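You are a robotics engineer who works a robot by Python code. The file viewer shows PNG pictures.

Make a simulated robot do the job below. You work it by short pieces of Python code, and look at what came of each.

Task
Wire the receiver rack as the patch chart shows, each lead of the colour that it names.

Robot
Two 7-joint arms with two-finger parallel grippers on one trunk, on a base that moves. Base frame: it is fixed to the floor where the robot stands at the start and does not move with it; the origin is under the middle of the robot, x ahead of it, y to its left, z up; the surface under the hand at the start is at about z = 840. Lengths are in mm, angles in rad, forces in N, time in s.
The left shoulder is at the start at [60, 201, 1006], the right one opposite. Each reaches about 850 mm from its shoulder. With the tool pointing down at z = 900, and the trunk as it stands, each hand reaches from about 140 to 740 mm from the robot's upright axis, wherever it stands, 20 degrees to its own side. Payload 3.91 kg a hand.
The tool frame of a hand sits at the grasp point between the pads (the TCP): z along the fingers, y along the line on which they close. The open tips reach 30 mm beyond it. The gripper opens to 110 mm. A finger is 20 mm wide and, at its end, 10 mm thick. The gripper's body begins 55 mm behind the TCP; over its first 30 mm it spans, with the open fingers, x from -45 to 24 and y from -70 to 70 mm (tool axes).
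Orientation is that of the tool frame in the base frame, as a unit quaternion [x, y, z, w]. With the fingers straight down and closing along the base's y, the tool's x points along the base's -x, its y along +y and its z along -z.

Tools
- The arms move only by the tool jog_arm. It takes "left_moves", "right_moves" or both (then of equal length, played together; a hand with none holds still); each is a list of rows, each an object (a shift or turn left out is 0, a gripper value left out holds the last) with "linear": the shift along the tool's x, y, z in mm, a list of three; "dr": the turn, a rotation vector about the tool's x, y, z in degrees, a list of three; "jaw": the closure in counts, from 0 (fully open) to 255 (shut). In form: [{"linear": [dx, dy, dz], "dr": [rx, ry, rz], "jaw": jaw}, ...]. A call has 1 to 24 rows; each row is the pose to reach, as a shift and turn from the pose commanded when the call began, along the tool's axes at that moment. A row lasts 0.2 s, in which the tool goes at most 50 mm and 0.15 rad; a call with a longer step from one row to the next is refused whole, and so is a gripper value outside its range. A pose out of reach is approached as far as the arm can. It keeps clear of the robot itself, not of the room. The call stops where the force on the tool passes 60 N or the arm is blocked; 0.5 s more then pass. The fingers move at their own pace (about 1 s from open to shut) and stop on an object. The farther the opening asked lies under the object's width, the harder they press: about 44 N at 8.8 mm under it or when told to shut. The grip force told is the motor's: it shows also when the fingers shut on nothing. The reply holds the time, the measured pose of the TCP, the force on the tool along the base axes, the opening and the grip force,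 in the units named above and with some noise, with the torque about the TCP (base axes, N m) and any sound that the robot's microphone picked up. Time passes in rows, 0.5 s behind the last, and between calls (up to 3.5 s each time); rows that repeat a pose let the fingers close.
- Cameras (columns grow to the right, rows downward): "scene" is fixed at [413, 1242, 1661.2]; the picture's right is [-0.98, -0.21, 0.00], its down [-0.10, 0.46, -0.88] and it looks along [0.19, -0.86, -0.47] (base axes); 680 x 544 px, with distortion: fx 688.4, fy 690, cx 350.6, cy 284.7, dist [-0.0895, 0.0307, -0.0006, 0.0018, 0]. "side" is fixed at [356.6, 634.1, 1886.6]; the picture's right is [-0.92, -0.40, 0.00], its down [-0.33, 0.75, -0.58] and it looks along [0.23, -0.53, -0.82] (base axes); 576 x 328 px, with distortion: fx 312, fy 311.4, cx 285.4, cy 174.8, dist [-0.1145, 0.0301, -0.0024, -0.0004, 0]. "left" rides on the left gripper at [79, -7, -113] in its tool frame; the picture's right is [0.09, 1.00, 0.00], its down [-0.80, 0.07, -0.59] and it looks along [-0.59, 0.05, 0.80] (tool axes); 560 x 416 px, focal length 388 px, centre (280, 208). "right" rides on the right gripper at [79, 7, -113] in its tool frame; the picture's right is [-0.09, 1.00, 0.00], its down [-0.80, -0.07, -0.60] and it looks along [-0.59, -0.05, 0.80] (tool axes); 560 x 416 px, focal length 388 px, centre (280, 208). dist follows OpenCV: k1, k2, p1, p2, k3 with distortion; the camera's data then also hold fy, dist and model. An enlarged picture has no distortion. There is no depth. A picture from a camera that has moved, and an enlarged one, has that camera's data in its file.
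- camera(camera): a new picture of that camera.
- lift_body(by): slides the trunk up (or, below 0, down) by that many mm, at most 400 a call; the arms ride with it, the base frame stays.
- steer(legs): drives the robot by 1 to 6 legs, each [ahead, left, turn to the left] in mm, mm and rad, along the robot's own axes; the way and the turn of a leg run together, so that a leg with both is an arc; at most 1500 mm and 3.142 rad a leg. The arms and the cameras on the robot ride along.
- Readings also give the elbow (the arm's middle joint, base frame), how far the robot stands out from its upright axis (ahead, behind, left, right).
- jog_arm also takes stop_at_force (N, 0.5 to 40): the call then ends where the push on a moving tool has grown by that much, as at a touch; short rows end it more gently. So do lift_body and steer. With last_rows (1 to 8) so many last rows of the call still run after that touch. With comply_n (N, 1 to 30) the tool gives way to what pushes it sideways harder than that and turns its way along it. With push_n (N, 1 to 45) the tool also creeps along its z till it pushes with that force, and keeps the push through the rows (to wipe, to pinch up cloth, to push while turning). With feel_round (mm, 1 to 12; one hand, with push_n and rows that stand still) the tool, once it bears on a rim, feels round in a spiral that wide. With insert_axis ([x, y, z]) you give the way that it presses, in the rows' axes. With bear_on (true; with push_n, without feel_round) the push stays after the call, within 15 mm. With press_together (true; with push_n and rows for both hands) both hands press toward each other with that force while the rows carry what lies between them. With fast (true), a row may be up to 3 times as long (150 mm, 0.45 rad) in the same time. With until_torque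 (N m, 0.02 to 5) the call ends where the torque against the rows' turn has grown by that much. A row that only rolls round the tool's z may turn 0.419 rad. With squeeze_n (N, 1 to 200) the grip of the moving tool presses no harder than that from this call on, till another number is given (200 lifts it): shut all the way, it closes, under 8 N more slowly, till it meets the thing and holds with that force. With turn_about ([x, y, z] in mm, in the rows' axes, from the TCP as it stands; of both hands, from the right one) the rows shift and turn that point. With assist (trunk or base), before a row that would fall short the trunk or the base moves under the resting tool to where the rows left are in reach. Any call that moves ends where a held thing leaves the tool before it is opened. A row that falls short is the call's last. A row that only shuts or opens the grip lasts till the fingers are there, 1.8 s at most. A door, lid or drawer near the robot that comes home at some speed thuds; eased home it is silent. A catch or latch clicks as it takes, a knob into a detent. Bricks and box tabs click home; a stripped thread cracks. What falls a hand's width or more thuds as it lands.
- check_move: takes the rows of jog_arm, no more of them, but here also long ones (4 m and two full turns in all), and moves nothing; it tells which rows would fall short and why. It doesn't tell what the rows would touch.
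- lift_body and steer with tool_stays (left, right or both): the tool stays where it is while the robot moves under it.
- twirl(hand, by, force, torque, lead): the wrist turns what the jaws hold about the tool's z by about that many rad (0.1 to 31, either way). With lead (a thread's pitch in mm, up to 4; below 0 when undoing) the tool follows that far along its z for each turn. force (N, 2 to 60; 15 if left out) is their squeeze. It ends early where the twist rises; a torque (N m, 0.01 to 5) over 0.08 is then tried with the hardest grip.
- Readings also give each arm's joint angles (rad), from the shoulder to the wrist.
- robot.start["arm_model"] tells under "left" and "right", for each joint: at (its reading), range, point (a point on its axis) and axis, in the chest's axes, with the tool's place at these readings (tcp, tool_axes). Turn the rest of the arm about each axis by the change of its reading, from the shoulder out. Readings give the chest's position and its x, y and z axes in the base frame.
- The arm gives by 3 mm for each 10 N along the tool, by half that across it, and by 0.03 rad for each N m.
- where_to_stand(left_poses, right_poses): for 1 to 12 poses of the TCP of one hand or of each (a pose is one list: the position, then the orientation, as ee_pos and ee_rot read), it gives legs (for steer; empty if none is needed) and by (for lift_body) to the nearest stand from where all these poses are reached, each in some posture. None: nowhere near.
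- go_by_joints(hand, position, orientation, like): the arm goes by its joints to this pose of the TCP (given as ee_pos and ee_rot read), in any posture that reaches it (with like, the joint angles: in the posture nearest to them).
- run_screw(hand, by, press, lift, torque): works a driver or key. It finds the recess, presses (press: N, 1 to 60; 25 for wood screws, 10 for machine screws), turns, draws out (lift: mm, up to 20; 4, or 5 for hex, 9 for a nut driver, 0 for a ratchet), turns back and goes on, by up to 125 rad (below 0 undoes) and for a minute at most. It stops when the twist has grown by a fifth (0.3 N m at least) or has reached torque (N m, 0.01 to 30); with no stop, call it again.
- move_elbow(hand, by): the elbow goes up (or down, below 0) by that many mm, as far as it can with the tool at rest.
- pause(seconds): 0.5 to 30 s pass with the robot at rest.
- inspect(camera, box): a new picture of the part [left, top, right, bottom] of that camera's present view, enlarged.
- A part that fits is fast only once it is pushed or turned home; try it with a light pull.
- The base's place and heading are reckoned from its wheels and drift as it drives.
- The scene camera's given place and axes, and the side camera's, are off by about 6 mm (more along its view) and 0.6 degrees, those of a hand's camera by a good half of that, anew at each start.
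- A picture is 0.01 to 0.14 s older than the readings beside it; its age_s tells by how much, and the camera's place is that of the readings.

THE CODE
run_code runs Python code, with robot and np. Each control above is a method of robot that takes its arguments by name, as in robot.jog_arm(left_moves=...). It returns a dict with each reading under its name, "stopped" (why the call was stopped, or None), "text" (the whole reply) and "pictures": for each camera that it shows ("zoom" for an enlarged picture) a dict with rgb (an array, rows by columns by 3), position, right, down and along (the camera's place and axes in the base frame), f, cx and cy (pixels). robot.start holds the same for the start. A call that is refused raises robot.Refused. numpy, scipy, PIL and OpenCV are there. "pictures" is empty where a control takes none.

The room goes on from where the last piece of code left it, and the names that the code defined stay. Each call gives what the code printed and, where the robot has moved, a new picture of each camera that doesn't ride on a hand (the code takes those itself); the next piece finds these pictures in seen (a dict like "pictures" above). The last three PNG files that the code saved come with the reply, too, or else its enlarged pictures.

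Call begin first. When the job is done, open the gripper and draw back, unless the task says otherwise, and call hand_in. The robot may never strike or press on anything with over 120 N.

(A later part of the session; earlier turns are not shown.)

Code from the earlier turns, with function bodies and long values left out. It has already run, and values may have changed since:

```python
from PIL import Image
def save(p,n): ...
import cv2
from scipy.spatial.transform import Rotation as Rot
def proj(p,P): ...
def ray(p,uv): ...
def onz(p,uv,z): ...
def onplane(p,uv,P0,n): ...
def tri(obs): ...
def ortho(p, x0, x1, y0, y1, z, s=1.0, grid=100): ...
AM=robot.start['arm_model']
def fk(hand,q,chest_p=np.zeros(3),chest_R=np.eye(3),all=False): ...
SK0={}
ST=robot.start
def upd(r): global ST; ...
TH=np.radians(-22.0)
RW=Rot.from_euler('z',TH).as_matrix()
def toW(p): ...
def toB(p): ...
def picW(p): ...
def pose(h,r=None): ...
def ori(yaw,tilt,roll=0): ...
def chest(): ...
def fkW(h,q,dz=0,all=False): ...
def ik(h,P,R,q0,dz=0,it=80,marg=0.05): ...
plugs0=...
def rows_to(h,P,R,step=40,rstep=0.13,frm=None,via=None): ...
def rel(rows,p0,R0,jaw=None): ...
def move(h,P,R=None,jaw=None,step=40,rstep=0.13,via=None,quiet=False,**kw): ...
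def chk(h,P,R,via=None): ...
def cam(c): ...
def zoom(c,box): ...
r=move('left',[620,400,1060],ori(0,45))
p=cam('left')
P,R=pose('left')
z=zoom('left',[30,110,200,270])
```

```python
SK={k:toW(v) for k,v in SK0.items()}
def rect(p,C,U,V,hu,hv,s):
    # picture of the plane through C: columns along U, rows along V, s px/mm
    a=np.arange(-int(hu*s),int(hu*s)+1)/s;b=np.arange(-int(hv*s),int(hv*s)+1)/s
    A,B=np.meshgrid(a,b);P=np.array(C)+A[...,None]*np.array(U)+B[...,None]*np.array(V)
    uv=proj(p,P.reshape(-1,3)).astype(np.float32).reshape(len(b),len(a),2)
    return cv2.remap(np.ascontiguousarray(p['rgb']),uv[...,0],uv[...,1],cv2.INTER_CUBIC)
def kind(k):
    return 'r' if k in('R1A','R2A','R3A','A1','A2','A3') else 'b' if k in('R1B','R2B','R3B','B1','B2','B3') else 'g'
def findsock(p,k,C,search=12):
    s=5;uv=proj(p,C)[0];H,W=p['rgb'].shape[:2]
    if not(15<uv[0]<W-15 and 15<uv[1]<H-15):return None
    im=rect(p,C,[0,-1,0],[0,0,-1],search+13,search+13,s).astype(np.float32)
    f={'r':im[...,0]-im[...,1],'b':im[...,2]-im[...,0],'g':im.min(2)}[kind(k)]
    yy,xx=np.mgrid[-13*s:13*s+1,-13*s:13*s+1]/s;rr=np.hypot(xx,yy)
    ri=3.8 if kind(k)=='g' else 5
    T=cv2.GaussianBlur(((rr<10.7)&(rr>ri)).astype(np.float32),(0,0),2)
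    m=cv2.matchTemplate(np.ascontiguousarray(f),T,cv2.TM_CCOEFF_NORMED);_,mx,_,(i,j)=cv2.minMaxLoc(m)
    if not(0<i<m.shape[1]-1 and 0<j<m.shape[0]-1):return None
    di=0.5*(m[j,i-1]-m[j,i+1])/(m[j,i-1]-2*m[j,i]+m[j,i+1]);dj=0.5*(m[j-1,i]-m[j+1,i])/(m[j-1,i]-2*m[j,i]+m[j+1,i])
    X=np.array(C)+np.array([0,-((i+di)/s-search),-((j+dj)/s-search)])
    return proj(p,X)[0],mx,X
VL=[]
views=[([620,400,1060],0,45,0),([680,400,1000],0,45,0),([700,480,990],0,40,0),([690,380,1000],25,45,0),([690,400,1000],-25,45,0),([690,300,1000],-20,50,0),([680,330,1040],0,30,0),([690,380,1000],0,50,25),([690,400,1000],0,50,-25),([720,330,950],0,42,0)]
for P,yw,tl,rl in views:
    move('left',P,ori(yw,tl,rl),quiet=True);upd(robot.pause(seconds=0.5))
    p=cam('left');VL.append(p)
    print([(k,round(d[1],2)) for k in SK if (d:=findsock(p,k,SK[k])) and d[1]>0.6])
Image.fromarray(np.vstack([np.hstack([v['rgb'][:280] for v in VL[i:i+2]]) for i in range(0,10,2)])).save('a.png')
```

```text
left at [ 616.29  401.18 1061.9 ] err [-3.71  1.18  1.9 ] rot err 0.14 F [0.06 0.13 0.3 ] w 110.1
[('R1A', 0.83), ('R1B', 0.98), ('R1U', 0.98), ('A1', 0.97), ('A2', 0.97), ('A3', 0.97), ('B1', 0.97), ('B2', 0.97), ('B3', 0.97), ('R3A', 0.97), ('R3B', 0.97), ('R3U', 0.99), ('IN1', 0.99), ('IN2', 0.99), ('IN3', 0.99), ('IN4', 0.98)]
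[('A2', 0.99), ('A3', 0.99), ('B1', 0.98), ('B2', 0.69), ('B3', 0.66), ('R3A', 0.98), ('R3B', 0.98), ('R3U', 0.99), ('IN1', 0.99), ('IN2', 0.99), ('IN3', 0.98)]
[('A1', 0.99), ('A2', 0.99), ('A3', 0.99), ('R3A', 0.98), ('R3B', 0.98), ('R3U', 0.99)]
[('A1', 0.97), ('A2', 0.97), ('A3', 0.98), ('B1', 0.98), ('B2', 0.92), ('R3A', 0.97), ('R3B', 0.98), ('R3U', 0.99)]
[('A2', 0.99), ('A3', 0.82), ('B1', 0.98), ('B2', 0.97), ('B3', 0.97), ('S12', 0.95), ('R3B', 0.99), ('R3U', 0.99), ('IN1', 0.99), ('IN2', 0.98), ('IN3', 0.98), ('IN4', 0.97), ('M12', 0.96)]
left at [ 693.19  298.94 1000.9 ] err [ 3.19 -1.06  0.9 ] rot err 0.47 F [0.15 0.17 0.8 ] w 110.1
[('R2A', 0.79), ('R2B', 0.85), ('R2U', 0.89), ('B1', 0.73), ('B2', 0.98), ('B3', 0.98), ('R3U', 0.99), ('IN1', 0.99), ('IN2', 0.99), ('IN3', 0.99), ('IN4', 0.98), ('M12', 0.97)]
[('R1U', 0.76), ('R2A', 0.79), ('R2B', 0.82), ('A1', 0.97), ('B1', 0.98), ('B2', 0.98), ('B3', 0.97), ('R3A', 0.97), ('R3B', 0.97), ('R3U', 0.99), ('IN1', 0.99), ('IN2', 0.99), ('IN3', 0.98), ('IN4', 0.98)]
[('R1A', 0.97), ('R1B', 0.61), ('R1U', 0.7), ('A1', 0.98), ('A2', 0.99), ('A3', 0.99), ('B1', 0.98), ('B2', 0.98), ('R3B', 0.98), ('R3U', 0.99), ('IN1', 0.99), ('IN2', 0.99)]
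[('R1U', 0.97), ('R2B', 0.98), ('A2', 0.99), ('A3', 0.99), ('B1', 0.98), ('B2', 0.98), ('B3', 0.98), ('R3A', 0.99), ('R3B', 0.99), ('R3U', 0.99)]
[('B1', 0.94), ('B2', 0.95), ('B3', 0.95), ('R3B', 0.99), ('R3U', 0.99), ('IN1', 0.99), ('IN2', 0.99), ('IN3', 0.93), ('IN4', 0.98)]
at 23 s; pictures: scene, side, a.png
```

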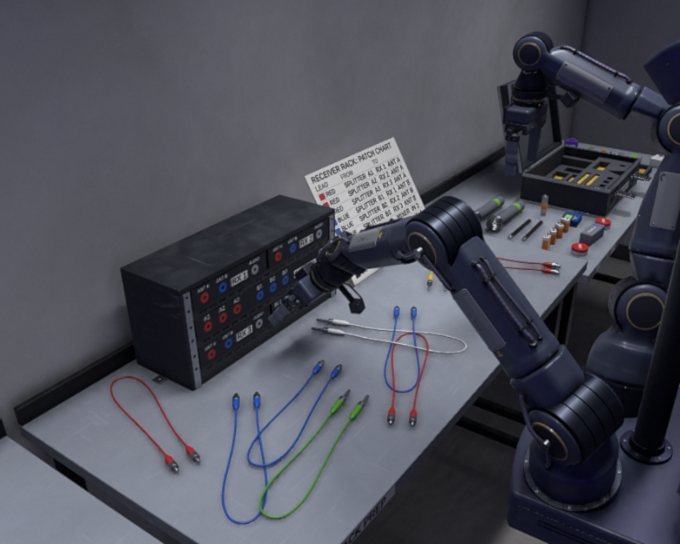

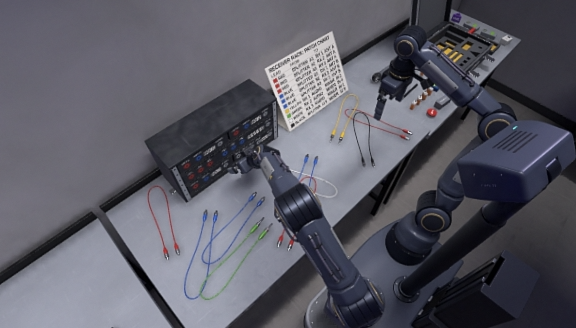

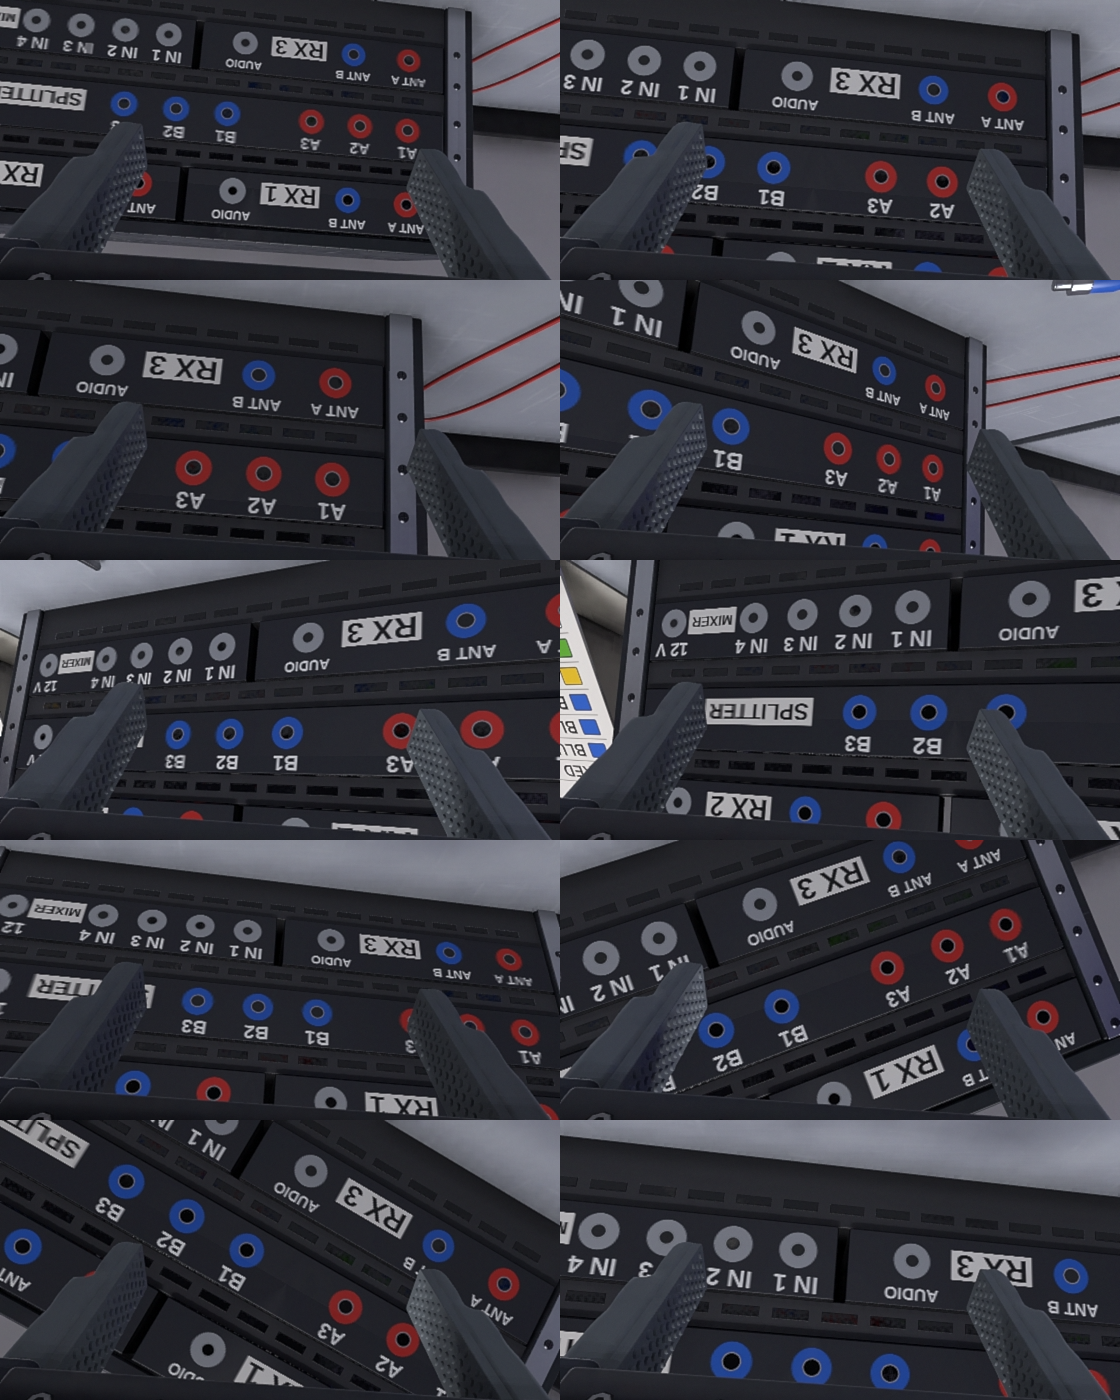

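```python
def settle(s=0.5):return upd(robot.pause(seconds=s))
for P,yw,tl,rl in [([690,330,1090],-10,45,0),([690,470,1090],0,45,0)]:
    move('left',P,ori(yw,tl,rl),quiet=True);settle();VL.append(cam('left'))
move('left',[480,580,1100],ori(0,20));settle()
VR=[]
views=[([620,220,1070],0,45,0),([680,200,1000],0,45,0),([700,150,990],0,40,0),([690,230,1000],25,45,0),([680,200,1000],-20,45,0),([690,300,1000],20,50,0),([680,220,1060],0,35,0),([690,220,1000],0,50,25),([690,220,1000],0,50,-25),([720,220,950],0,42,0),([700,190,1085],0,45,0)]
for P,yw,tl,rl in views:
    move('right',P,ori(yw,tl,rl),quiet=True);a=pose('right')[0];settle();print(a-P,pose('right')[0]-P)
    p=cam('right');VR.append(p)
Image.fromarray(np.vstack([np.hstack([v['rgb'][:280] for v in VR[i:i+2]]) for i in range(0,10,2)])).save('a.png')
```

```text
left at [ 481.62  579.41 1097.1 ] err [ 1.62 -0.59 -2.9 ] rot err 0.48 F [-0.93 -0.37 -0.7 ] w 110.1
right at [ 618.34  217.25 1068.1 ] err [-1.66 -2.75 -1.9 ] rot err 0.08 F [ 0.09  0.04 -0.3 ] w 110.2
[-1.66 -2.75 -1.9 ] [-1.44 -2.76 -2.1 ]
right at [ 682.46  202.17 1001.  ] err [2.46 2.17 1.  ] rot err 0.08 F [ 0.17  0.39 -1.4 ] w 110.2
[2.46 2.17 1.  ] [2.55 2.21 0.9 ]
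[-1.49  0.42  0.7 ] [-0.89  1.09  1.9 ]
right at [690.21 226.77 999.8 ] err [ 0.21 -3.23 -0.2 ] rot err 0.31 F [ 0.28  0.65 -0.3 ] w 110.2
[ 0.21 -3.23 -0.2 ] [ 0.04 -3.08 -0.5 ]
[-1.35  2.25  0.8 ] [-1.39  2.35  0.6 ]
[ 0.55  0.14 -0.2 ] [ 0.66 -0.14 -0.3 ]
[-1.3  -0.25  0.3 ] [-1.24 -0.12  0.7 ]
[ 1.62  0.33 -0.5 ] [ 1.61  0.11 -0.7 ]
[-1.23 -1.15 -1.9 ] [-1.03 -0.85 -1.7 ]
[-0.74 -0.8   0.7 ] [-0.54 -0.5   0.4 ]
[-0.91 -0.95  1.5 ] [-1.01 -0.99  1.6 ]
at 53 s; pictures: scene, side, a.png
```

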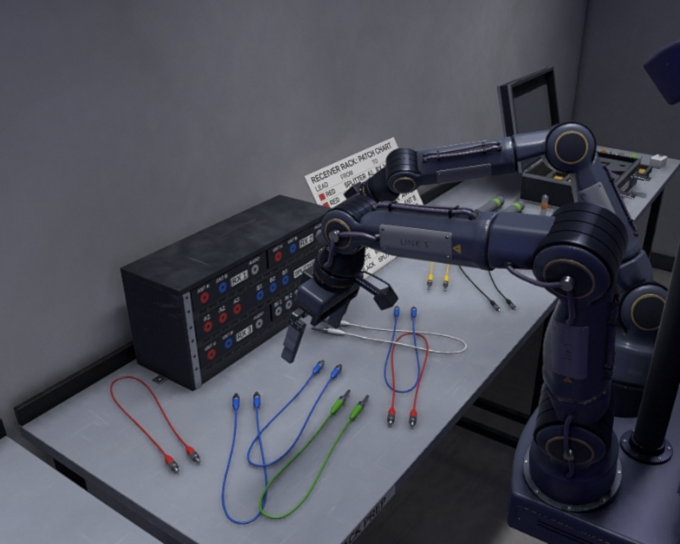

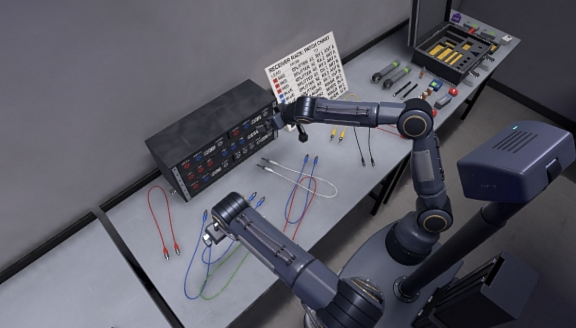

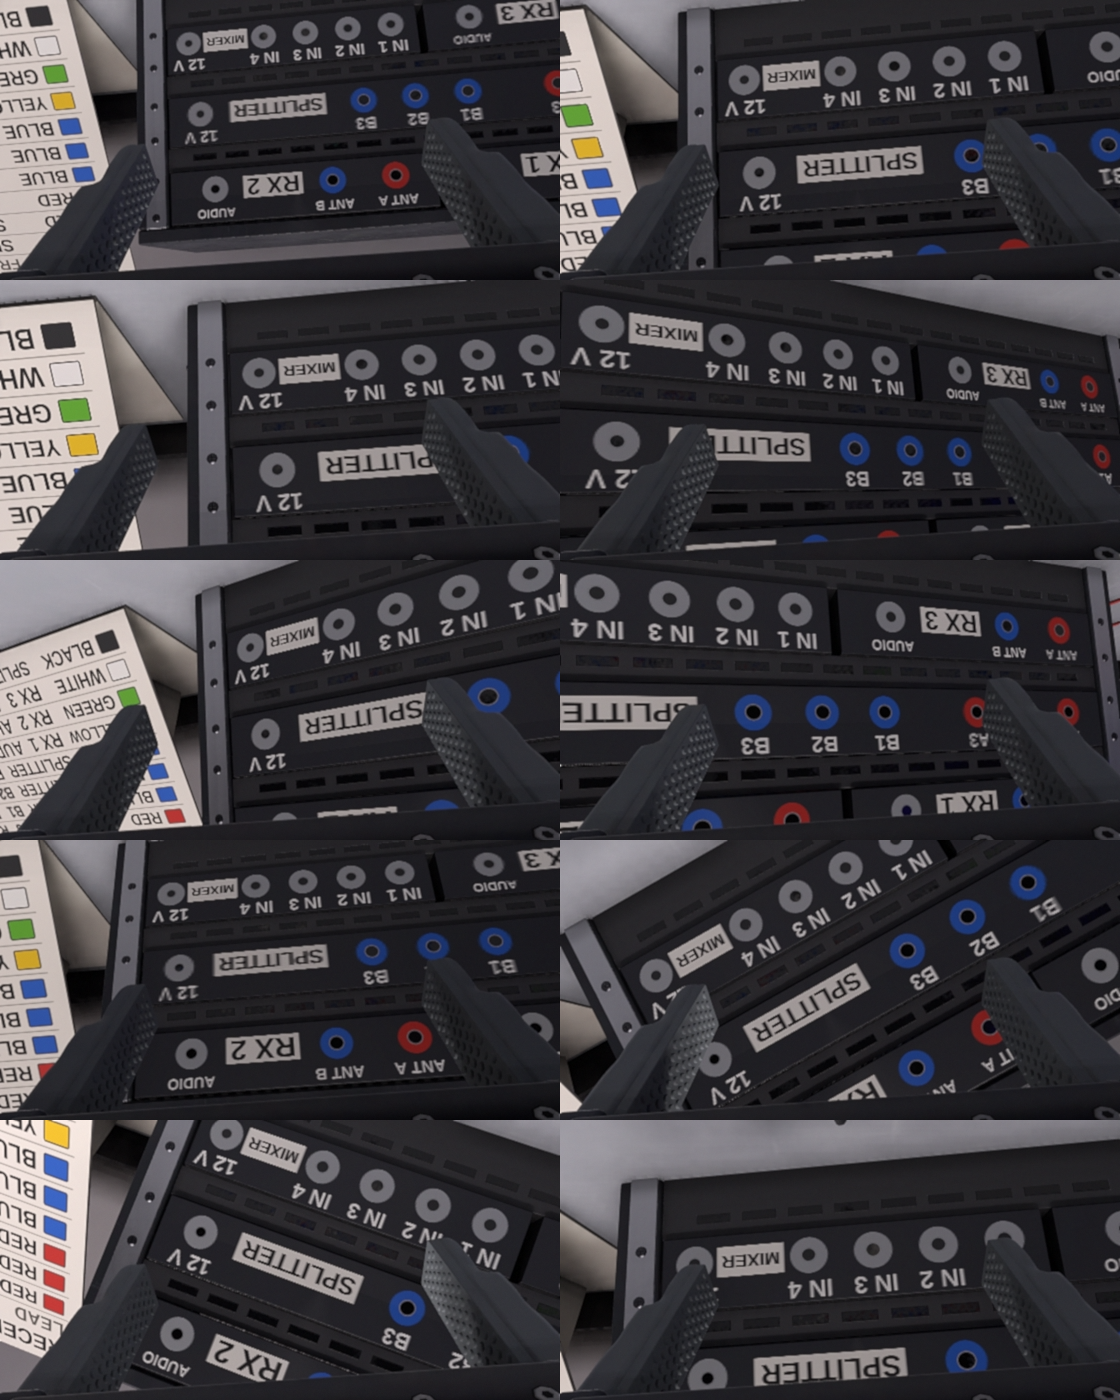

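```python
from scipy.optimize import least_squares
def corr(p,c):
    Rc=np.stack([p['right'],p['down'],p['along']],1);u,_,vt=np.linalg.svd(Rc);Rc=u@vt
    R2=Rc@Rot.from_rotvec(np.radians(c[3:6])).as_matrix();q=dict(p)
    q['position']=p['position']+Rc@np.array(c[:3]);q['right'],q['down'],q['along']=R2.T;return q
OBS=[]
for hi,V in enumerate([VL,VR]):
    for vi,p in enumerate(V):
        for k in SK:
            d=findsock(p,k,SK[k])
            if d and d[1]>0.955:OBS.append((hi,vi,k,d[0]))
names=list(SK);print(len(OBS),{k:sum(o[2]==k for o in OBS) for k in names})
rowof={k:(0 if SK[k][2]<930 else 1 if SK[k][2]<990 else 2) for k in names}
def unpack(x):
    cl,cr=x[:6],x[6:12];n0,sl,z0,z1,z2,tl=x[12:18];ts=x[18:39]
    S={k:np.array([n0+sl*(ts[i]-320)/1000,ts[i],[z0,z1,z2][rowof[k]]+tl*(ts[i]-320)/1000]) for i,k in enumerate(names)}
    return cl,cr,S
def res(x,pv=True):
    cl,cr,S=unpack(x);out=[];Q={}
    for hi,vi,k,uv in OBS:
        if (hi,vi) not in Q:
            q=corr([VL,VR][hi][vi],[cl,cr][hi]);i=39+6*(vi+hi*len(VL));Q[hi,vi]=corr(q,x[i:i+6])
        out+=list((proj(Q[hi,vi],S[k])[0]-uv)/0.25)
    out+=list(x[:3]/3)+list(x[3:6]/0.4)+list(x[6:9]/3)+list(x[9:12]/0.4)
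    pv_=x[39:].reshape(-1,6);out+=list((pv_[:,:3]/0.4).ravel())+list((pv_[:,3:]/0.1).ravel())
    return np.array(out)
x0=np.r_[np.zeros(12),796,0,896,961,1026,0,[SK[k][1] for k in names],np.zeros(6*(len(VL)+len(VR)))]
sol=least_squares(res,x0,loss='soft_l1');cl,cr,S=unpack(sol.x)
print(cl,cr,sol.x[12:18]);print('rms px',np.sqrt(np.mean(res(sol.x)[:2*len(OBS)]**2))*0.25)
print(np.sqrt(np.diag(np.linalg.inv(sol.jac.T@sol.jac)))[:18])
print(sol.x[39:].reshape(-1,6))
for k in names:print(k,S[k],S[k]-SK[k])
```

```text
193 {'R1A': 2, 'R1B': 3, 'R1U': 4, 'R2A': 4, 'R2B': 6, 'R2U': 5, 'A1': 6, 'A2': 9, 'A3': 8, 'B1': 13, 'B2': 11, 'B3': 12, 'S12': 9, 'R3A': 7, 'R3B': 10, 'R3U': 14, 'IN1': 14, 'IN2': 17, 'IN3': 15, 'IN4': 15, 'M12': 9}
[-0.98 -1.12  0.75 -0.03  0.26 -0.44] [-1.26  0.71  2.87  0.17 -0.31  0.19] [ 793.07   13.61  895.3   960.48 1025.5    -1.48]
rms px 0.045602853067213726
[0.56 0.69 0.79 0.09 0.12 0.11 0.62 0.74 0.83 0.1  0.13 0.11 0.81 2.13 0.64 0.6  0.6  1.83]
[[ 0.86 -0.22  0.33  0.07  0.08  0.02]
 [ 0.17 -0.24  0.15  0.05  0.03  0.  ]
 [ 0.06  0.2  -0.04 -0.05  0.01  0.03]
 [ 0.06 -0.27  0.26  0.03 -0.02  0.08]
 [-0.68 -0.16 -0.17  0.    0.02 -0.08]
 [-0.83  0.    0.1  -0.02 -0.05 -0.09]
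 [ 0.39  0.7  -1.08 -0.03  0.01  0.03]
 [-0.11  0.08 -0.61  0.01  0.02  0.05]
 [ 0.01 -0.22  0.12  0.04 -0.01 -0.03]
 [ 0.07  0.12 -0.04 -0.02 -0.01 -0.05]
 [-0.38 -0.14  0.24  0.02 -0.06 -0.03]
 [ 0.07  0.88 -0.08 -0.14 -0.    0.04]
 [-0.17 -0.09 -0.16  0.05 -0.05  0.03]
 [ 0.23  0.02  0.06 -0.01  0.07 -0.  ]
 [ 0.09 -0.2  -0.28  0.09  0.04  0.02]
 [-0.42  0.41  0.11 -0.18 -0.11 -0.05]
 [ 0.14  0.32  0.18 -0.13  0.03  0.03]
 [-0.7  -0.02 -0.23  0.02 -0.1  -0.02]
 [ 0.71 -0.28  0.23  0.01  0.06 -0.01]
 [-0.02  0.06  0.16 -0.02  0.   -0.  ]
 [-0.01  0.35  0.35 -0.11 -0.01 -0.  ]
 [ 0.3  -0.78  0.04  0.14  0.07 -0.01]
 [-0.25  0.01 -1.03  0.06 -0.05  0.01]]
R1A [ 795.76  517.21 1025.21] [-0.24  1.48 -1.38]
R1B [ 795.07  467.15 1025.29] [-1.12  1.8  -1.22]
R1U [ 793.78  371.91 1025.43] [-3.73  3.49  0.58]
R2A [ 792.75  296.78 1025.54] [-3.88  4.15  0.55]
R2B [ 792.07  246.77 1025.61] [-4.73  4.54  0.61]
R2U [ 790.78  151.62 1025.75] [-6.68  6.27  1.84]
A1 [795.75 517.13 960.19] [-0.47  1.92 -1.17]
A2 [795.18 475.05 960.25] [-0.95  2.2  -0.96]
A3 [794.61 433.03 960.32] [-1.11  2.3  -0.57]
B1 [793.64 361.92 960.42] [-3.58  3.59  0.34]
B2 [793.07 319.74 960.48] [-3.5   3.18 -0.58]
B3 [792.49 277.7  960.55] [-3.72  3.56 -0.21]
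S12 [790.64 141.5  960.75] [-5.09  4.6   0.68]
R3A [795.75 516.98 895.01] [-0.4   2.26 -1.38]
R3B [795.07 466.92 895.08] [-1.8   3.13 -0.44]
R3U [793.77 371.71 895.22] [-1.88  2.51 -0.98]
IN1 [792.89 306.72 895.32] [-2.61  2.68 -0.58]
IN2 [792.4  270.68 895.37] [-2.84  2.59 -0.39]
IN3 [791.91 234.59 895.42] [-3.27  3.22 -0.26]
IN4 [791.42 198.58 895.48] [-4.9   4.28  0.55]
M12 [790.53 133.29 895.57] [-5.86  4.84  1.17]
at 53 s; pictures: none, as the robot has not moved
```

```python
SK=S;CAL={'left':cl,'right':cr};YAW0=-0.78
def cam(c):
    p=picW(robot.camera(camera=c)['pictures'][c]);return corr(p,CAL[c]) if c in CAL else p
def zoom(c,box):
    p=picW(robot.inspect(camera=c,box=[int(round(v)) for v in box])['pictures']['zoom']);return corr(p,CAL[c]) if c in CAL else p
TCAM={'left':(np.array([79,-7,-113.])),'right':np.array([79,7,-113.])}
def zoomat(c,X,half=50,asp=560/416):
    p=cam(c);uv=proj(p,X)[0];H,W=p['rgb'].shape[:2];hw=half*asp
    u=np.clip(uv[0],hw,W-hw);v=np.clip(uv[1],half,H-half)
    return zoom(c,[u-hw,v-half,u+hw,v+half])
move('right',[640,220,1000],ori(10,20))
Z=[]
for P,yw,tl in [([690,215,930],22,0),([700,160,920],70,10),([700,270,920],-40,10)]:
    move('right',P,ori(yw,tl));settle();Z.append(zoomat('right',[722,226,847],70))
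for z,n in zip(Z,'abc'):save(z,n+'.png')
```

```text
right at [643.04 222.06 998.3 ] err [ 3.04  2.06 -1.7 ] rot err 0.39 F [ 0.15  0.17 -0.5 ] w 110.2
right at [689.37 215.75 929.8 ] err [-0.63  0.75 -0.2 ] rot err 0.26 F [ 0.06 -0.95  0.1 ] w 110.2
right at [698.33 159.95 920.2 ] err [-1.67 -0.05  0.2 ] rot err 0.38 F [ 0.22  0.52 -0.8 ] w 110.2
right at [702.32 269.41 921.2 ] err [ 2.32 -0.59  1.2 ] rot err 0.41 F [0.35 0.47 0.2 ] w 110.2
at 63 s; pictures: scene, side, a.png, b.png, c.png
```

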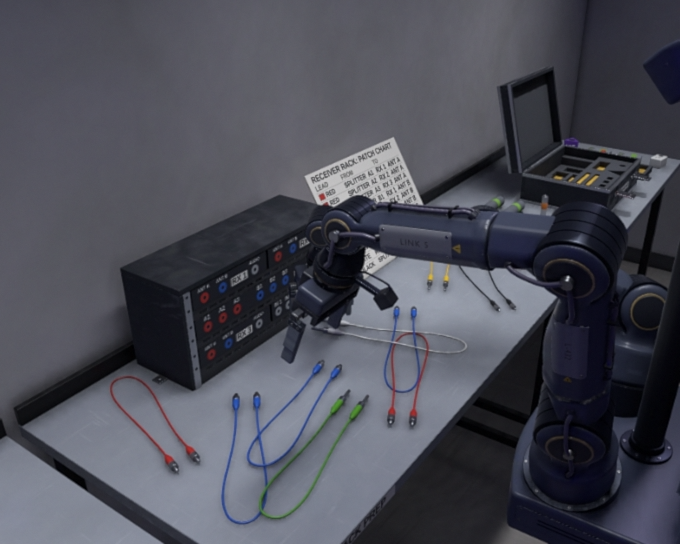

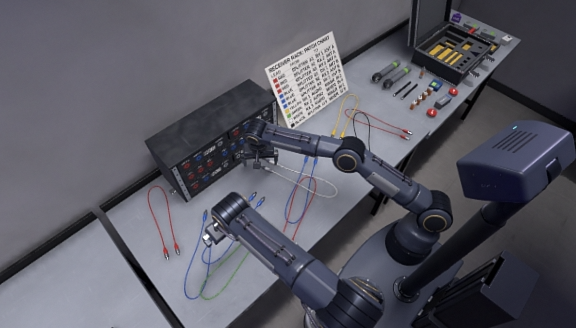

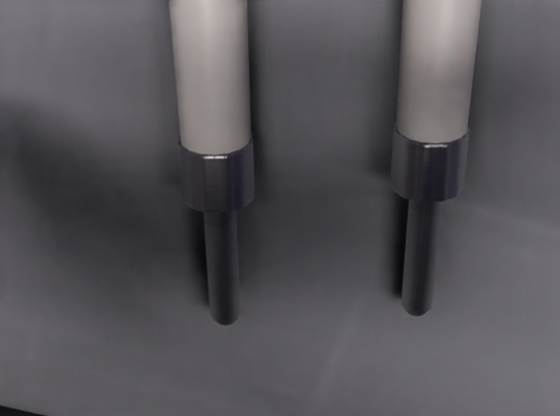

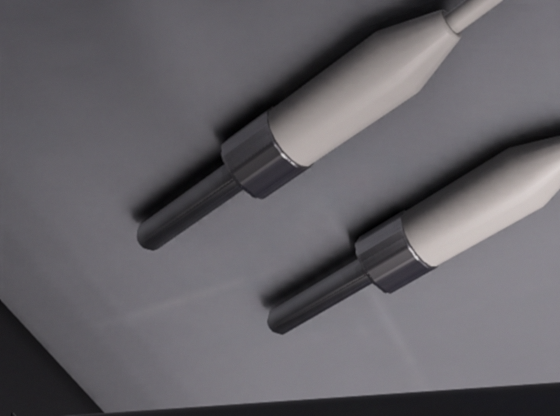

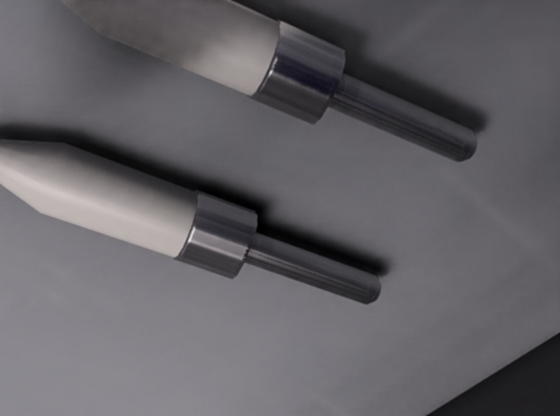

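```python
a=tri([(Z[0],(225,318)),(Z[1],(146,239)),(Z[2],(374,290))]);b=tri([(Z[0],(417,309)),(Z[1],(277,322)),(Z[2],(470,146))]);print(a,b)
def topview(p,C,yaw,hl=50,hw=25,s=6,ticks=True):
    # columns along the yaw direction (right = plug tip), rows to the right of it
    y=np.radians(yaw);d=np.array([np.cos(y),np.sin(y),0]);v=np.array([np.sin(y),-np.cos(y),0])
    im=rect(p,C,d,v,hl,hw,s);H,W=im.shape[:2]
    if ticks:
        for m in range(-int(hl)//10*10,int(hl)+1,10):
            u=int(W//2+m*s);cv2.line(im,(u,0),(u,8),(255,255,0),1);cv2.putText(im,str(m),(u-8,20),0,0.35,(255,255,0),1)
            cv2.drawMarker(im,(u,H//2),(0,255,255),0,5)
        for m in range(-int(hw)//10*10,int(hw)+1,10):
            u=int(H//2+m*s);cv2.line(im,(0,u),(8,u),(255,255,0),1);cv2.putText(im,str(-m),(10,u+4),0,0.35,(255,255,0),1)
    return im
C=a[0]-40*np.array([np.cos(.38),np.sin(.38),0])
Image.fromarray(np.vstack([topview(z,C,22,55,15,9) for z in Z])).save('a.png')
```

```text
(array([751.24, 222.8 , 845.84]), [0.06, 0.39, 0.38]) (array([737.74, 260.39, 845.68]), [0.19, 0.11, 0.12])
at 63 s; pictures: a.png
```

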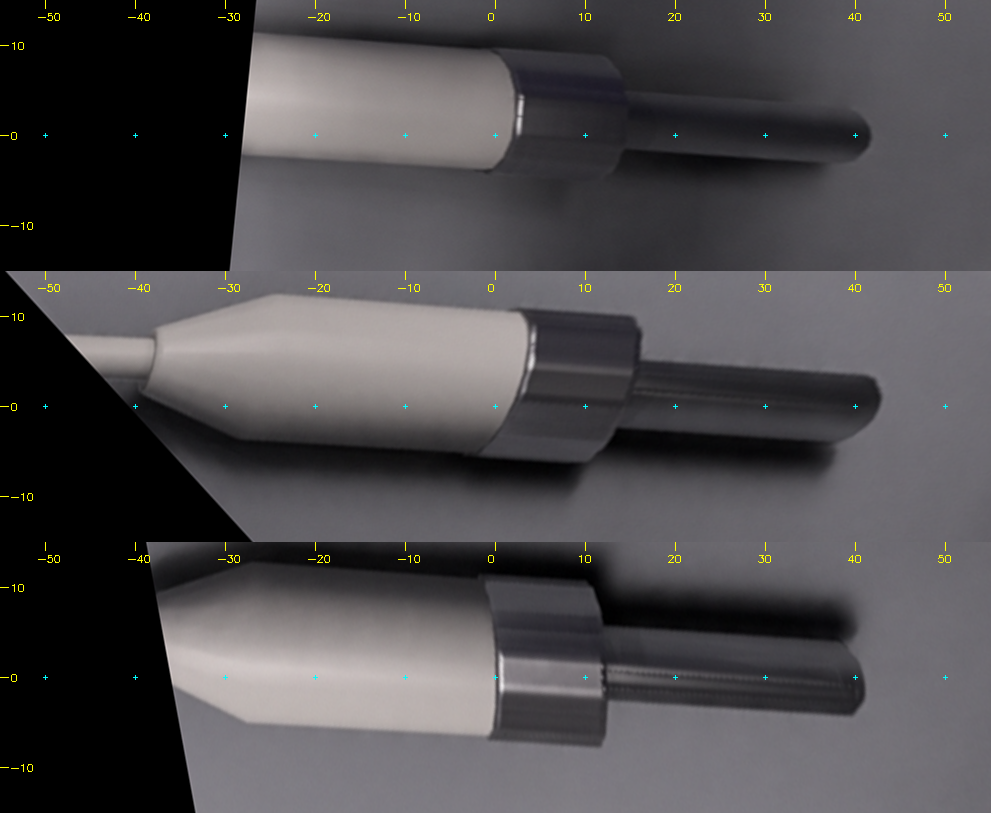

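```python
ZT=839.0;TILT=40;UP=np.array([0,0,1.])
PROF={'jack':dict(r=7,pin=[(30,2.3),(29,3.15),(0,3.15)],col=[(0,7),(-12,7)],boot=[(-12,6.5),(-38,6.5),(-51,3)])}
def dirv(yaw,pitch=0):
    y=np.radians(yaw);a=np.radians(pitch);return np.array([np.cos(y)*np.cos(a),np.sin(y)*np.cos(a),np.sin(a)])
def hull(p,C,d,prof):
    u=np.cross(d,UP);u/=np.linalg.norm(u);v=np.cross(d,u);a=np.linspace(0,2*np.pi,32,endpoint=False)
    P=np.vstack([C+s*d+r*(np.cos(a)[:,None]*u+np.sin(a)[:,None]*v) for s,r in prof])
    return cv2.convexHull(proj(p,P).astype(np.float32))[:,0]
def overlay(p,C,d,typ,col=(0,255,255),im=None):
    im=np.ascontiguousarray(p['rgb']).copy() if im is None else im
    for part in ['pin','col','boot']:
        cv2.polylines(im,[(hull(p,C,d,PROF[typ][part])*16).astype(np.int32)],True,col,1,cv2.LINE_AA,4)
    return im
def cprob(rgb,c):
    f=rgb.astype(np.float32)+4;R,G,B=f[...,0],f[...,1],f[...,2];m=f.max(2)
    if c=='red':x=((R-np.maximum(G,B))/m-0.25)/0.08
    elif c=='blue':x=((B-R)/m-0.33)/0.08
    elif c=='green':x=((G-np.maximum(R,B))/m-0.12)/0.05
    elif c=='yellow':x=((np.minimum(R,G)-B)/m-0.22)/0.08
    elif c=='white':x=((R-B)/m-0.015)/0.015
    elif c=='black':x=(0.5-m/np.median(m))/0.08
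    return np.tanh(x)
from scipy.optimize import minimize
def score(p,pr,C,d,typ):
    h=hull(p,C,d,PROF[typ]['boot']);H,W=pr.shape
    x0,y0=np.clip(np.floor(h.min(0)).astype(int)-1,0,[W-1,H-1]);x1,y1=np.clip(np.ceil(h.max(0)).astype(int)+2,1,[W,H])
    if x1<=x0 or y1<=y0:return 0
    m=np.zeros((y1-y0,x1-x0),np.uint8);cv2.fillConvexPoly(m,((h-[x0,y0])*16).astype(np.int32),255,cv2.LINE_AA,4)
    return float((m*pr[y0:y1,x0:x1]).sum()/255)/max(cv2.contourArea(h),1)
def fitplug(ps,C,yaw,typ,c,free_z=False):
    if isinstance(ps,dict):ps=[ps]
    prs=[cprob(p['rgb'],c) for p in ps];C=np.array(C,float);b=np.mean([s for s,r in PROF[typ]['boot']])
    def un(x):
        d=dirv(yaw+x[2],x[4] if free_z else 0);M=C+b*dirv(yaw)+x[0]*dirv(yaw)+x[1]*dirv(yaw+90)+(x[3]*UP if free_z else 0);return M-b*d,d
    f=lambda x:-np.mean([score(p,pr,*un(x),typ) for p,pr in zip(ps,prs)])
    n=5 if free_z else 3;x=np.zeros(n)
    for sz in [5,1.5]:
        s=minimize(f,x,method='Nelder-Mead',options=dict(initial_simplex=np.vstack([x,x+sz*np.eye(n)]),xatol=0.03,fatol=1e-4));x=s.x
    C2,d=un(x);return C2,yaw+x[2],(x[4] if free_z else 0),-s.fun
def jawc(w):return int(np.clip(round(255*(1-w/110.)),0,255))
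AHEAD={'jack':36,'bnc':32,'dc':32}
def grasp_pose(C,yaw,typ,tilt=None,clear=1.0):
    a=np.radians(TILT if tilt is None else tilt);low=10*np.sin(a)+30*np.cos(a);front=10*np.cos(a)+30*np.sin(a)
    P=np.array(C,float)-(AHEAD[typ]-26.9+front)*dirv(yaw);P[2]=ZT+clear+low
    return P,ori(yaw,np.degrees(a))
C=b[0]-29*dirv(19);C[2]=846
P,R=grasp_pose(C,19,'jack')
move('right',P+50*UP,R,jaw=jawc(32));settle()
z=zoomat('right',C-12*dirv(19),55)
C,yaw,_,sc=fitplug(z,C,19,'jack','white');print(C,yaw,sc)
Image.fromarray(np.hstack([cam('right')['rgb'],overlay(z,C,dirv(yaw),'jack')])).save('a.png')
```

```text
right at [673.04 240.43 919.1 ] err [-3.2   1.22 -0.31] rot err 0.26 F [-0.83 -0.88 -0.8 ] w 31.3
[712.97 252.31 846.  ] 17.61452982861912 0.47372405789669497
at 66 s; pictures: scene, side, a.png
```

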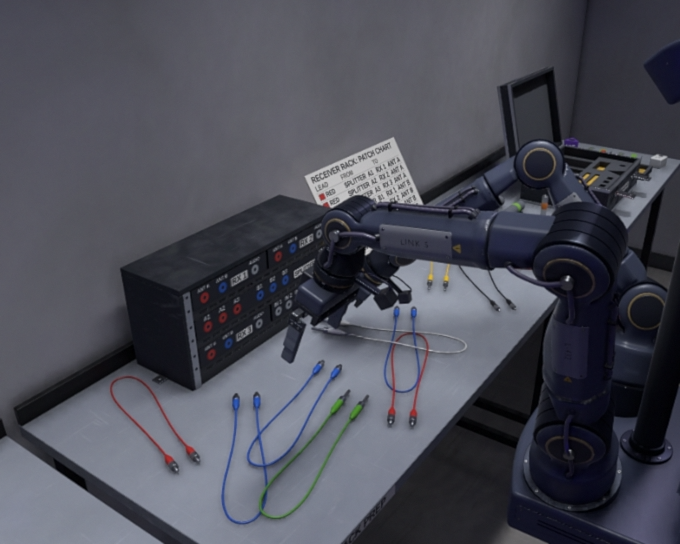

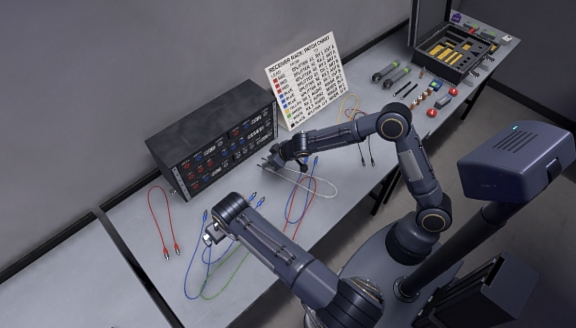

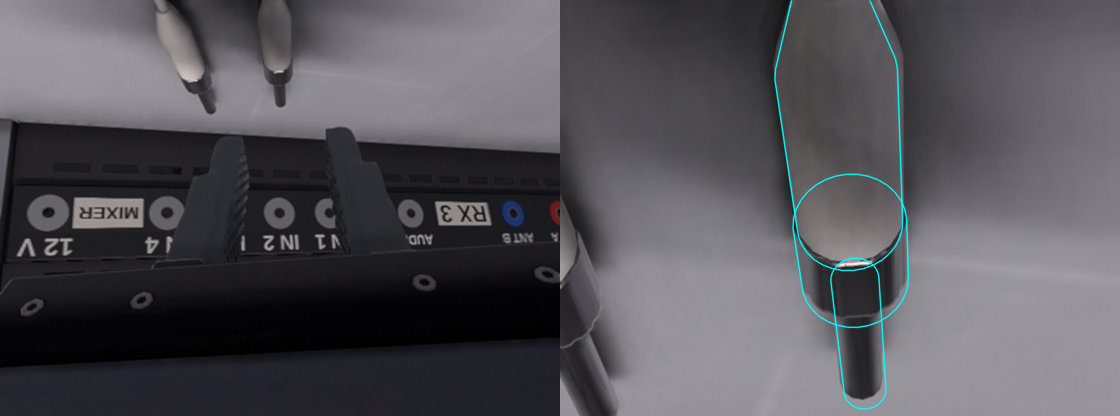

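```python
def fine(h,P,R,tol=0.6,n=4,**kw):
    for i in range(n):
        p,r=pose(h);e=np.linalg.norm(p-P);a=np.degrees(Rot.from_matrix(r@R.T).magnitude())
        if e<tol and a<0.3:break
        res_=move(h,P,R,quiet=True,**kw)
        if res_.get('stopped'):break
    p,r=pose(h);print(h,'fine err',p-P,'%.2f deg'%np.degrees(Rot.from_matrix(r@R.T).magnitude()),i)
def jog(h,dW,n=1,**kw):
    p,R=pose(h);jw=kw.pop('jaw',None);hold=kw.pop('hold',0)
    rows=[(p+np.array(dW,float)*(i+1)/n,R) for i in range(n)];rows+=[rows[-1]]*hold
    return upd(robot.jog_arm(**{h+'_moves':rel(rows,p,R,jw)},**kw))
def stat(h):
    print(h,pose(h)[0],'F',toW(ST[h+'_force']),'M',toW(ST[h+'_moment']),'w',ST[h+'_grip_width'],'g',ST[h+'_gripper_force'])
C=np.array([710.2,251.4,846]);yaw=18
P,R=grasp_pose(C,yaw,'jack')
move('right',P+8*UP,R);fine('right',P+8*UP,R)
r=jog('right',[0,0,-14],n=14,stop_at_force=3);stat('right');print(P)
z=zoomat('right',C-12*dirv(yaw),70)
Image.fromarray(np.hstack([cam('right')['rgb'],overlay(z,C,dirv(yaw),'jack')])).save('a.png')
```

```text
right at [677.37 240.67 876.9 ] err [ 1.45  0.41 -0.51] rot err 0.20 F [-0.95 -0.06  0.4 ] w 31.3
right fine err [1.43 0.19 0.59] 0.20 deg 3
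STOPPED: stopped in row 12 (right hand): the force on the tool changed by as much as was asked; the commanded pose now lies on the row's line, as far along as the tool got
right [676.55 240.56 869.5 ] F [-0.74  0.24  0.5 ] M [ 0.   -0.03  0.  ] w 31.3 g 0.0
[675.92 240.26 869.41]
at 72 s; pictures: scene, side, a.png
```

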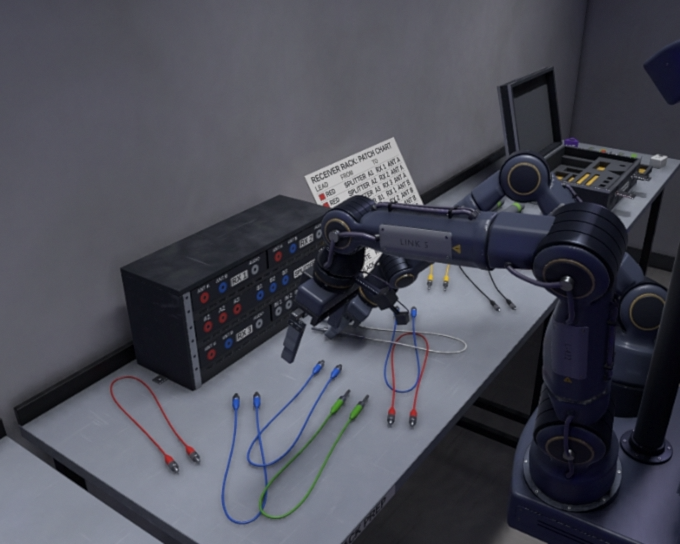

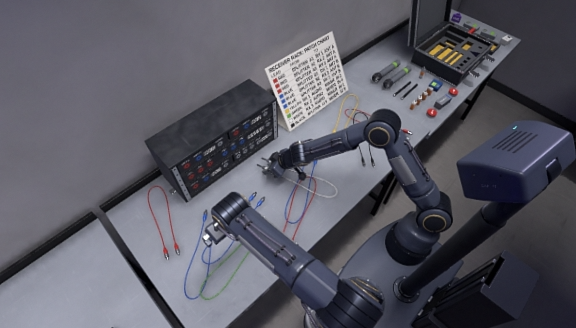

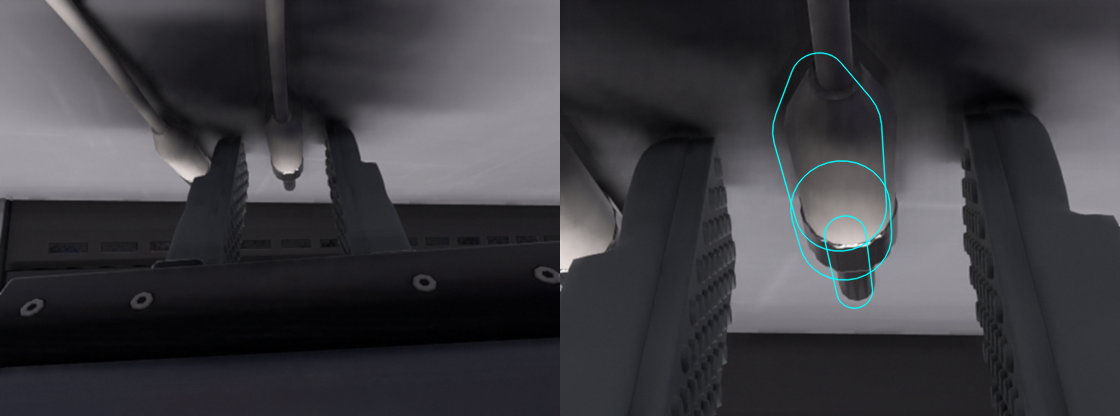

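```python
zpre=z
jog('right',[0,0,0.7]);stat('right')
r=jog('right',[0,0,0],jaw=255,hold=1);stat('right')
Pg,Rg=pose('right');zg0=zoomat('right',C-12*dirv(yaw),45)
r=jog('right',[-5,0,50],n=3);stat('right')
P1,R1=pose('right');Ct=Rg.T@(C-Pg)
z=zoomat('right',P1+R1@Ct-12*dirv(yaw),45)
Image.fromarray(np.hstack([zg0['rgb'],z['rgb']])).save('a.png')
move('left',[420,620,1120],ori(0,10))
zs=zoomat('scene',P1+R1@Ct,45,1.25);save(zs,'b.png')
```

```text
right [676.55 240.56 869.6 ] F [ 1.28 -0.24  1.3 ] M [-0.    0.01  0.01] w 31.3 g 0.1
right [676.64 240.59 869.7 ] F [ 0.73 -0.46 -0.2 ] M [-0.    0.03  0.03] w 12.0 g 43.8
right [673.58 240.43 918.3 ] F [-0.09 -0.58 -0.2 ] M [ 0.01  0.03 -0.03] w 12.0 g 44.4
left at [ 422.31  615.95 1119.5 ] err [ 2.31 -4.05 -0.5 ] rot err 0.28 F [-0.15  0.91  0.4 ] w 110.1
at 75 s; pictures: scene, side, a.png, b.png
```

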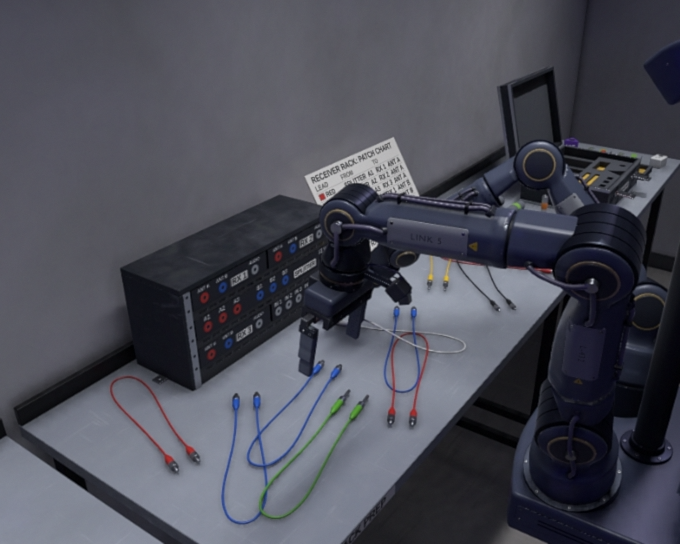

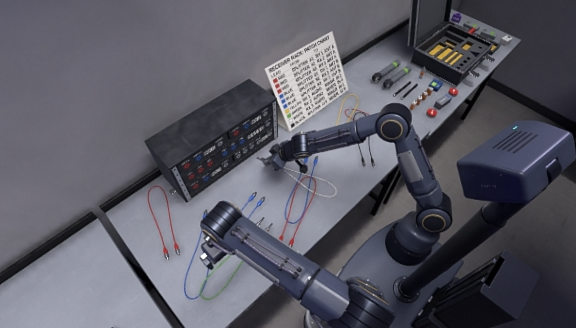

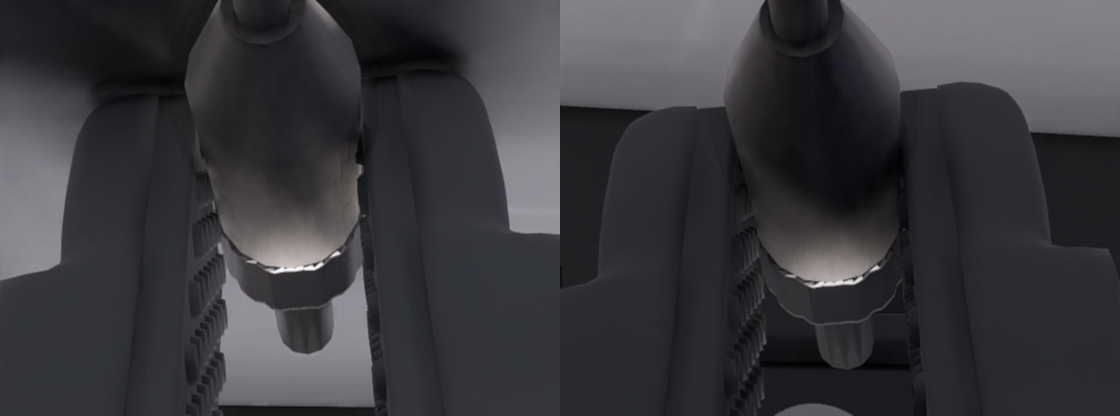

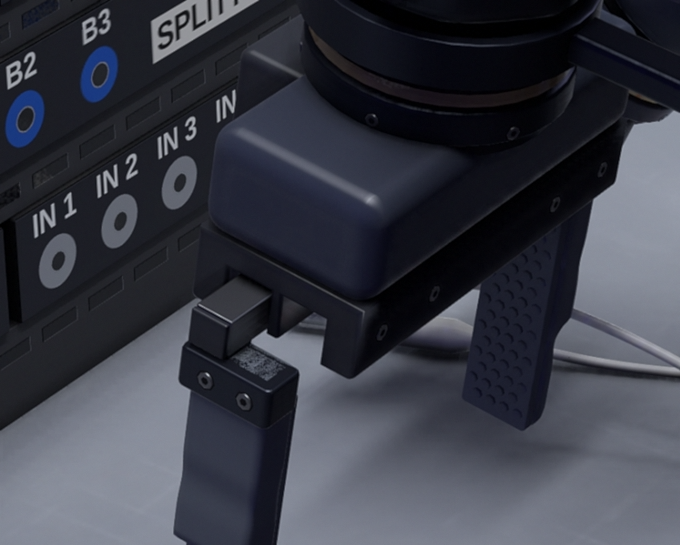

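```python
HOLD={}
HOLD['right']=dict(C=Rg.T@(C-Pg),d=Rg.T@dirv(yaw),typ='jack');print(HOLD)
PIN={'jack':30,'bnc':9,'dc':10}
def plugW(h):
    p,R=pose(h);return p+R@HOLD[h]['C'],R@HOLD[h]['d']
def hand_for(h,Cw,dw,roll=0):
    # hand pose that puts the held plug's collar front at Cw, pointing along dw, pads' line level
    d=HOLD[h]['d'];y=np.array([0,1.,0]);y=y-d*(d@y);y/=np.linalg.norm(y);A=np.stack([d,y,np.cross(d,y)],1)
    Y=np.cross(UP,dw);Y/=np.linalg.norm(Y);B=np.stack([dw,Y,np.cross(dw,Y)],1)
    R=Rot.from_rotvec(dw*np.radians(roll)).as_matrix()@B@A.T;return Cw-R@HOLD[h]['C'],R
AX=dirv(YAW0)
P,R=hand_for('right',SK['R3U']-(30+25)*AX,AX);print(P,chk('right',P,R))
move('right',P,R);fine('right',P,R)
print(chk('left',[690,500,930],ori(-80,35)))
move('left',[660,540,1000],ori(-70,35))
move('left',[690,500,930],ori(-80,35));settle()
Cw,dw=plugW('right')
zl=zoomat('left',Cw,60);zr=zoomat('right',Cw-10*dw,55)
Image.fromarray(np.hstack([overlay(zl,Cw,dw,'jack'),overlay(zr,Cw,dw,'jack')])).save('a.png')
Image.fromarray(np.hstack([cam('left')['rgb'],cam('right')['rgb']])).save('b.png')
```

```text
{'right': {'C': array([-11.86,  -0.06,  40.79]), 'd': array([-0.77, -0.  ,  0.64]), 'typ': 'jack'}}
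[703.53 372.97 918.92] every row is in reach
right at [701.26 375.33 919.8 ] err [-2.27  2.36  0.88] rot err 0.38 F [0.74 0.3  0.  ] w 12.0
right at [702.62 373.83 921.9 ] err [-0.9   0.86  2.98] rot err 0.40 F [ 0.17 -0.69 -0.6 ] w 12.0
right fine err [ 0.1   0.51 -0.62] 0.55 deg 3
every row is in reach
left at [ 657.99  541.95 1001.  ] err [-2.01  1.95  1.  ] rot err 0.41 F [ 0.24 -0.33 -0.6 ] w 110.1
left at [689.86 499.93 930.  ] err [-0.14 -0.07  0.  ] rot err 0.49 F [-0.31 -0.56  0.1 ] w 110.1
at 83 s; pictures: scene, side, a.png, b.png
```

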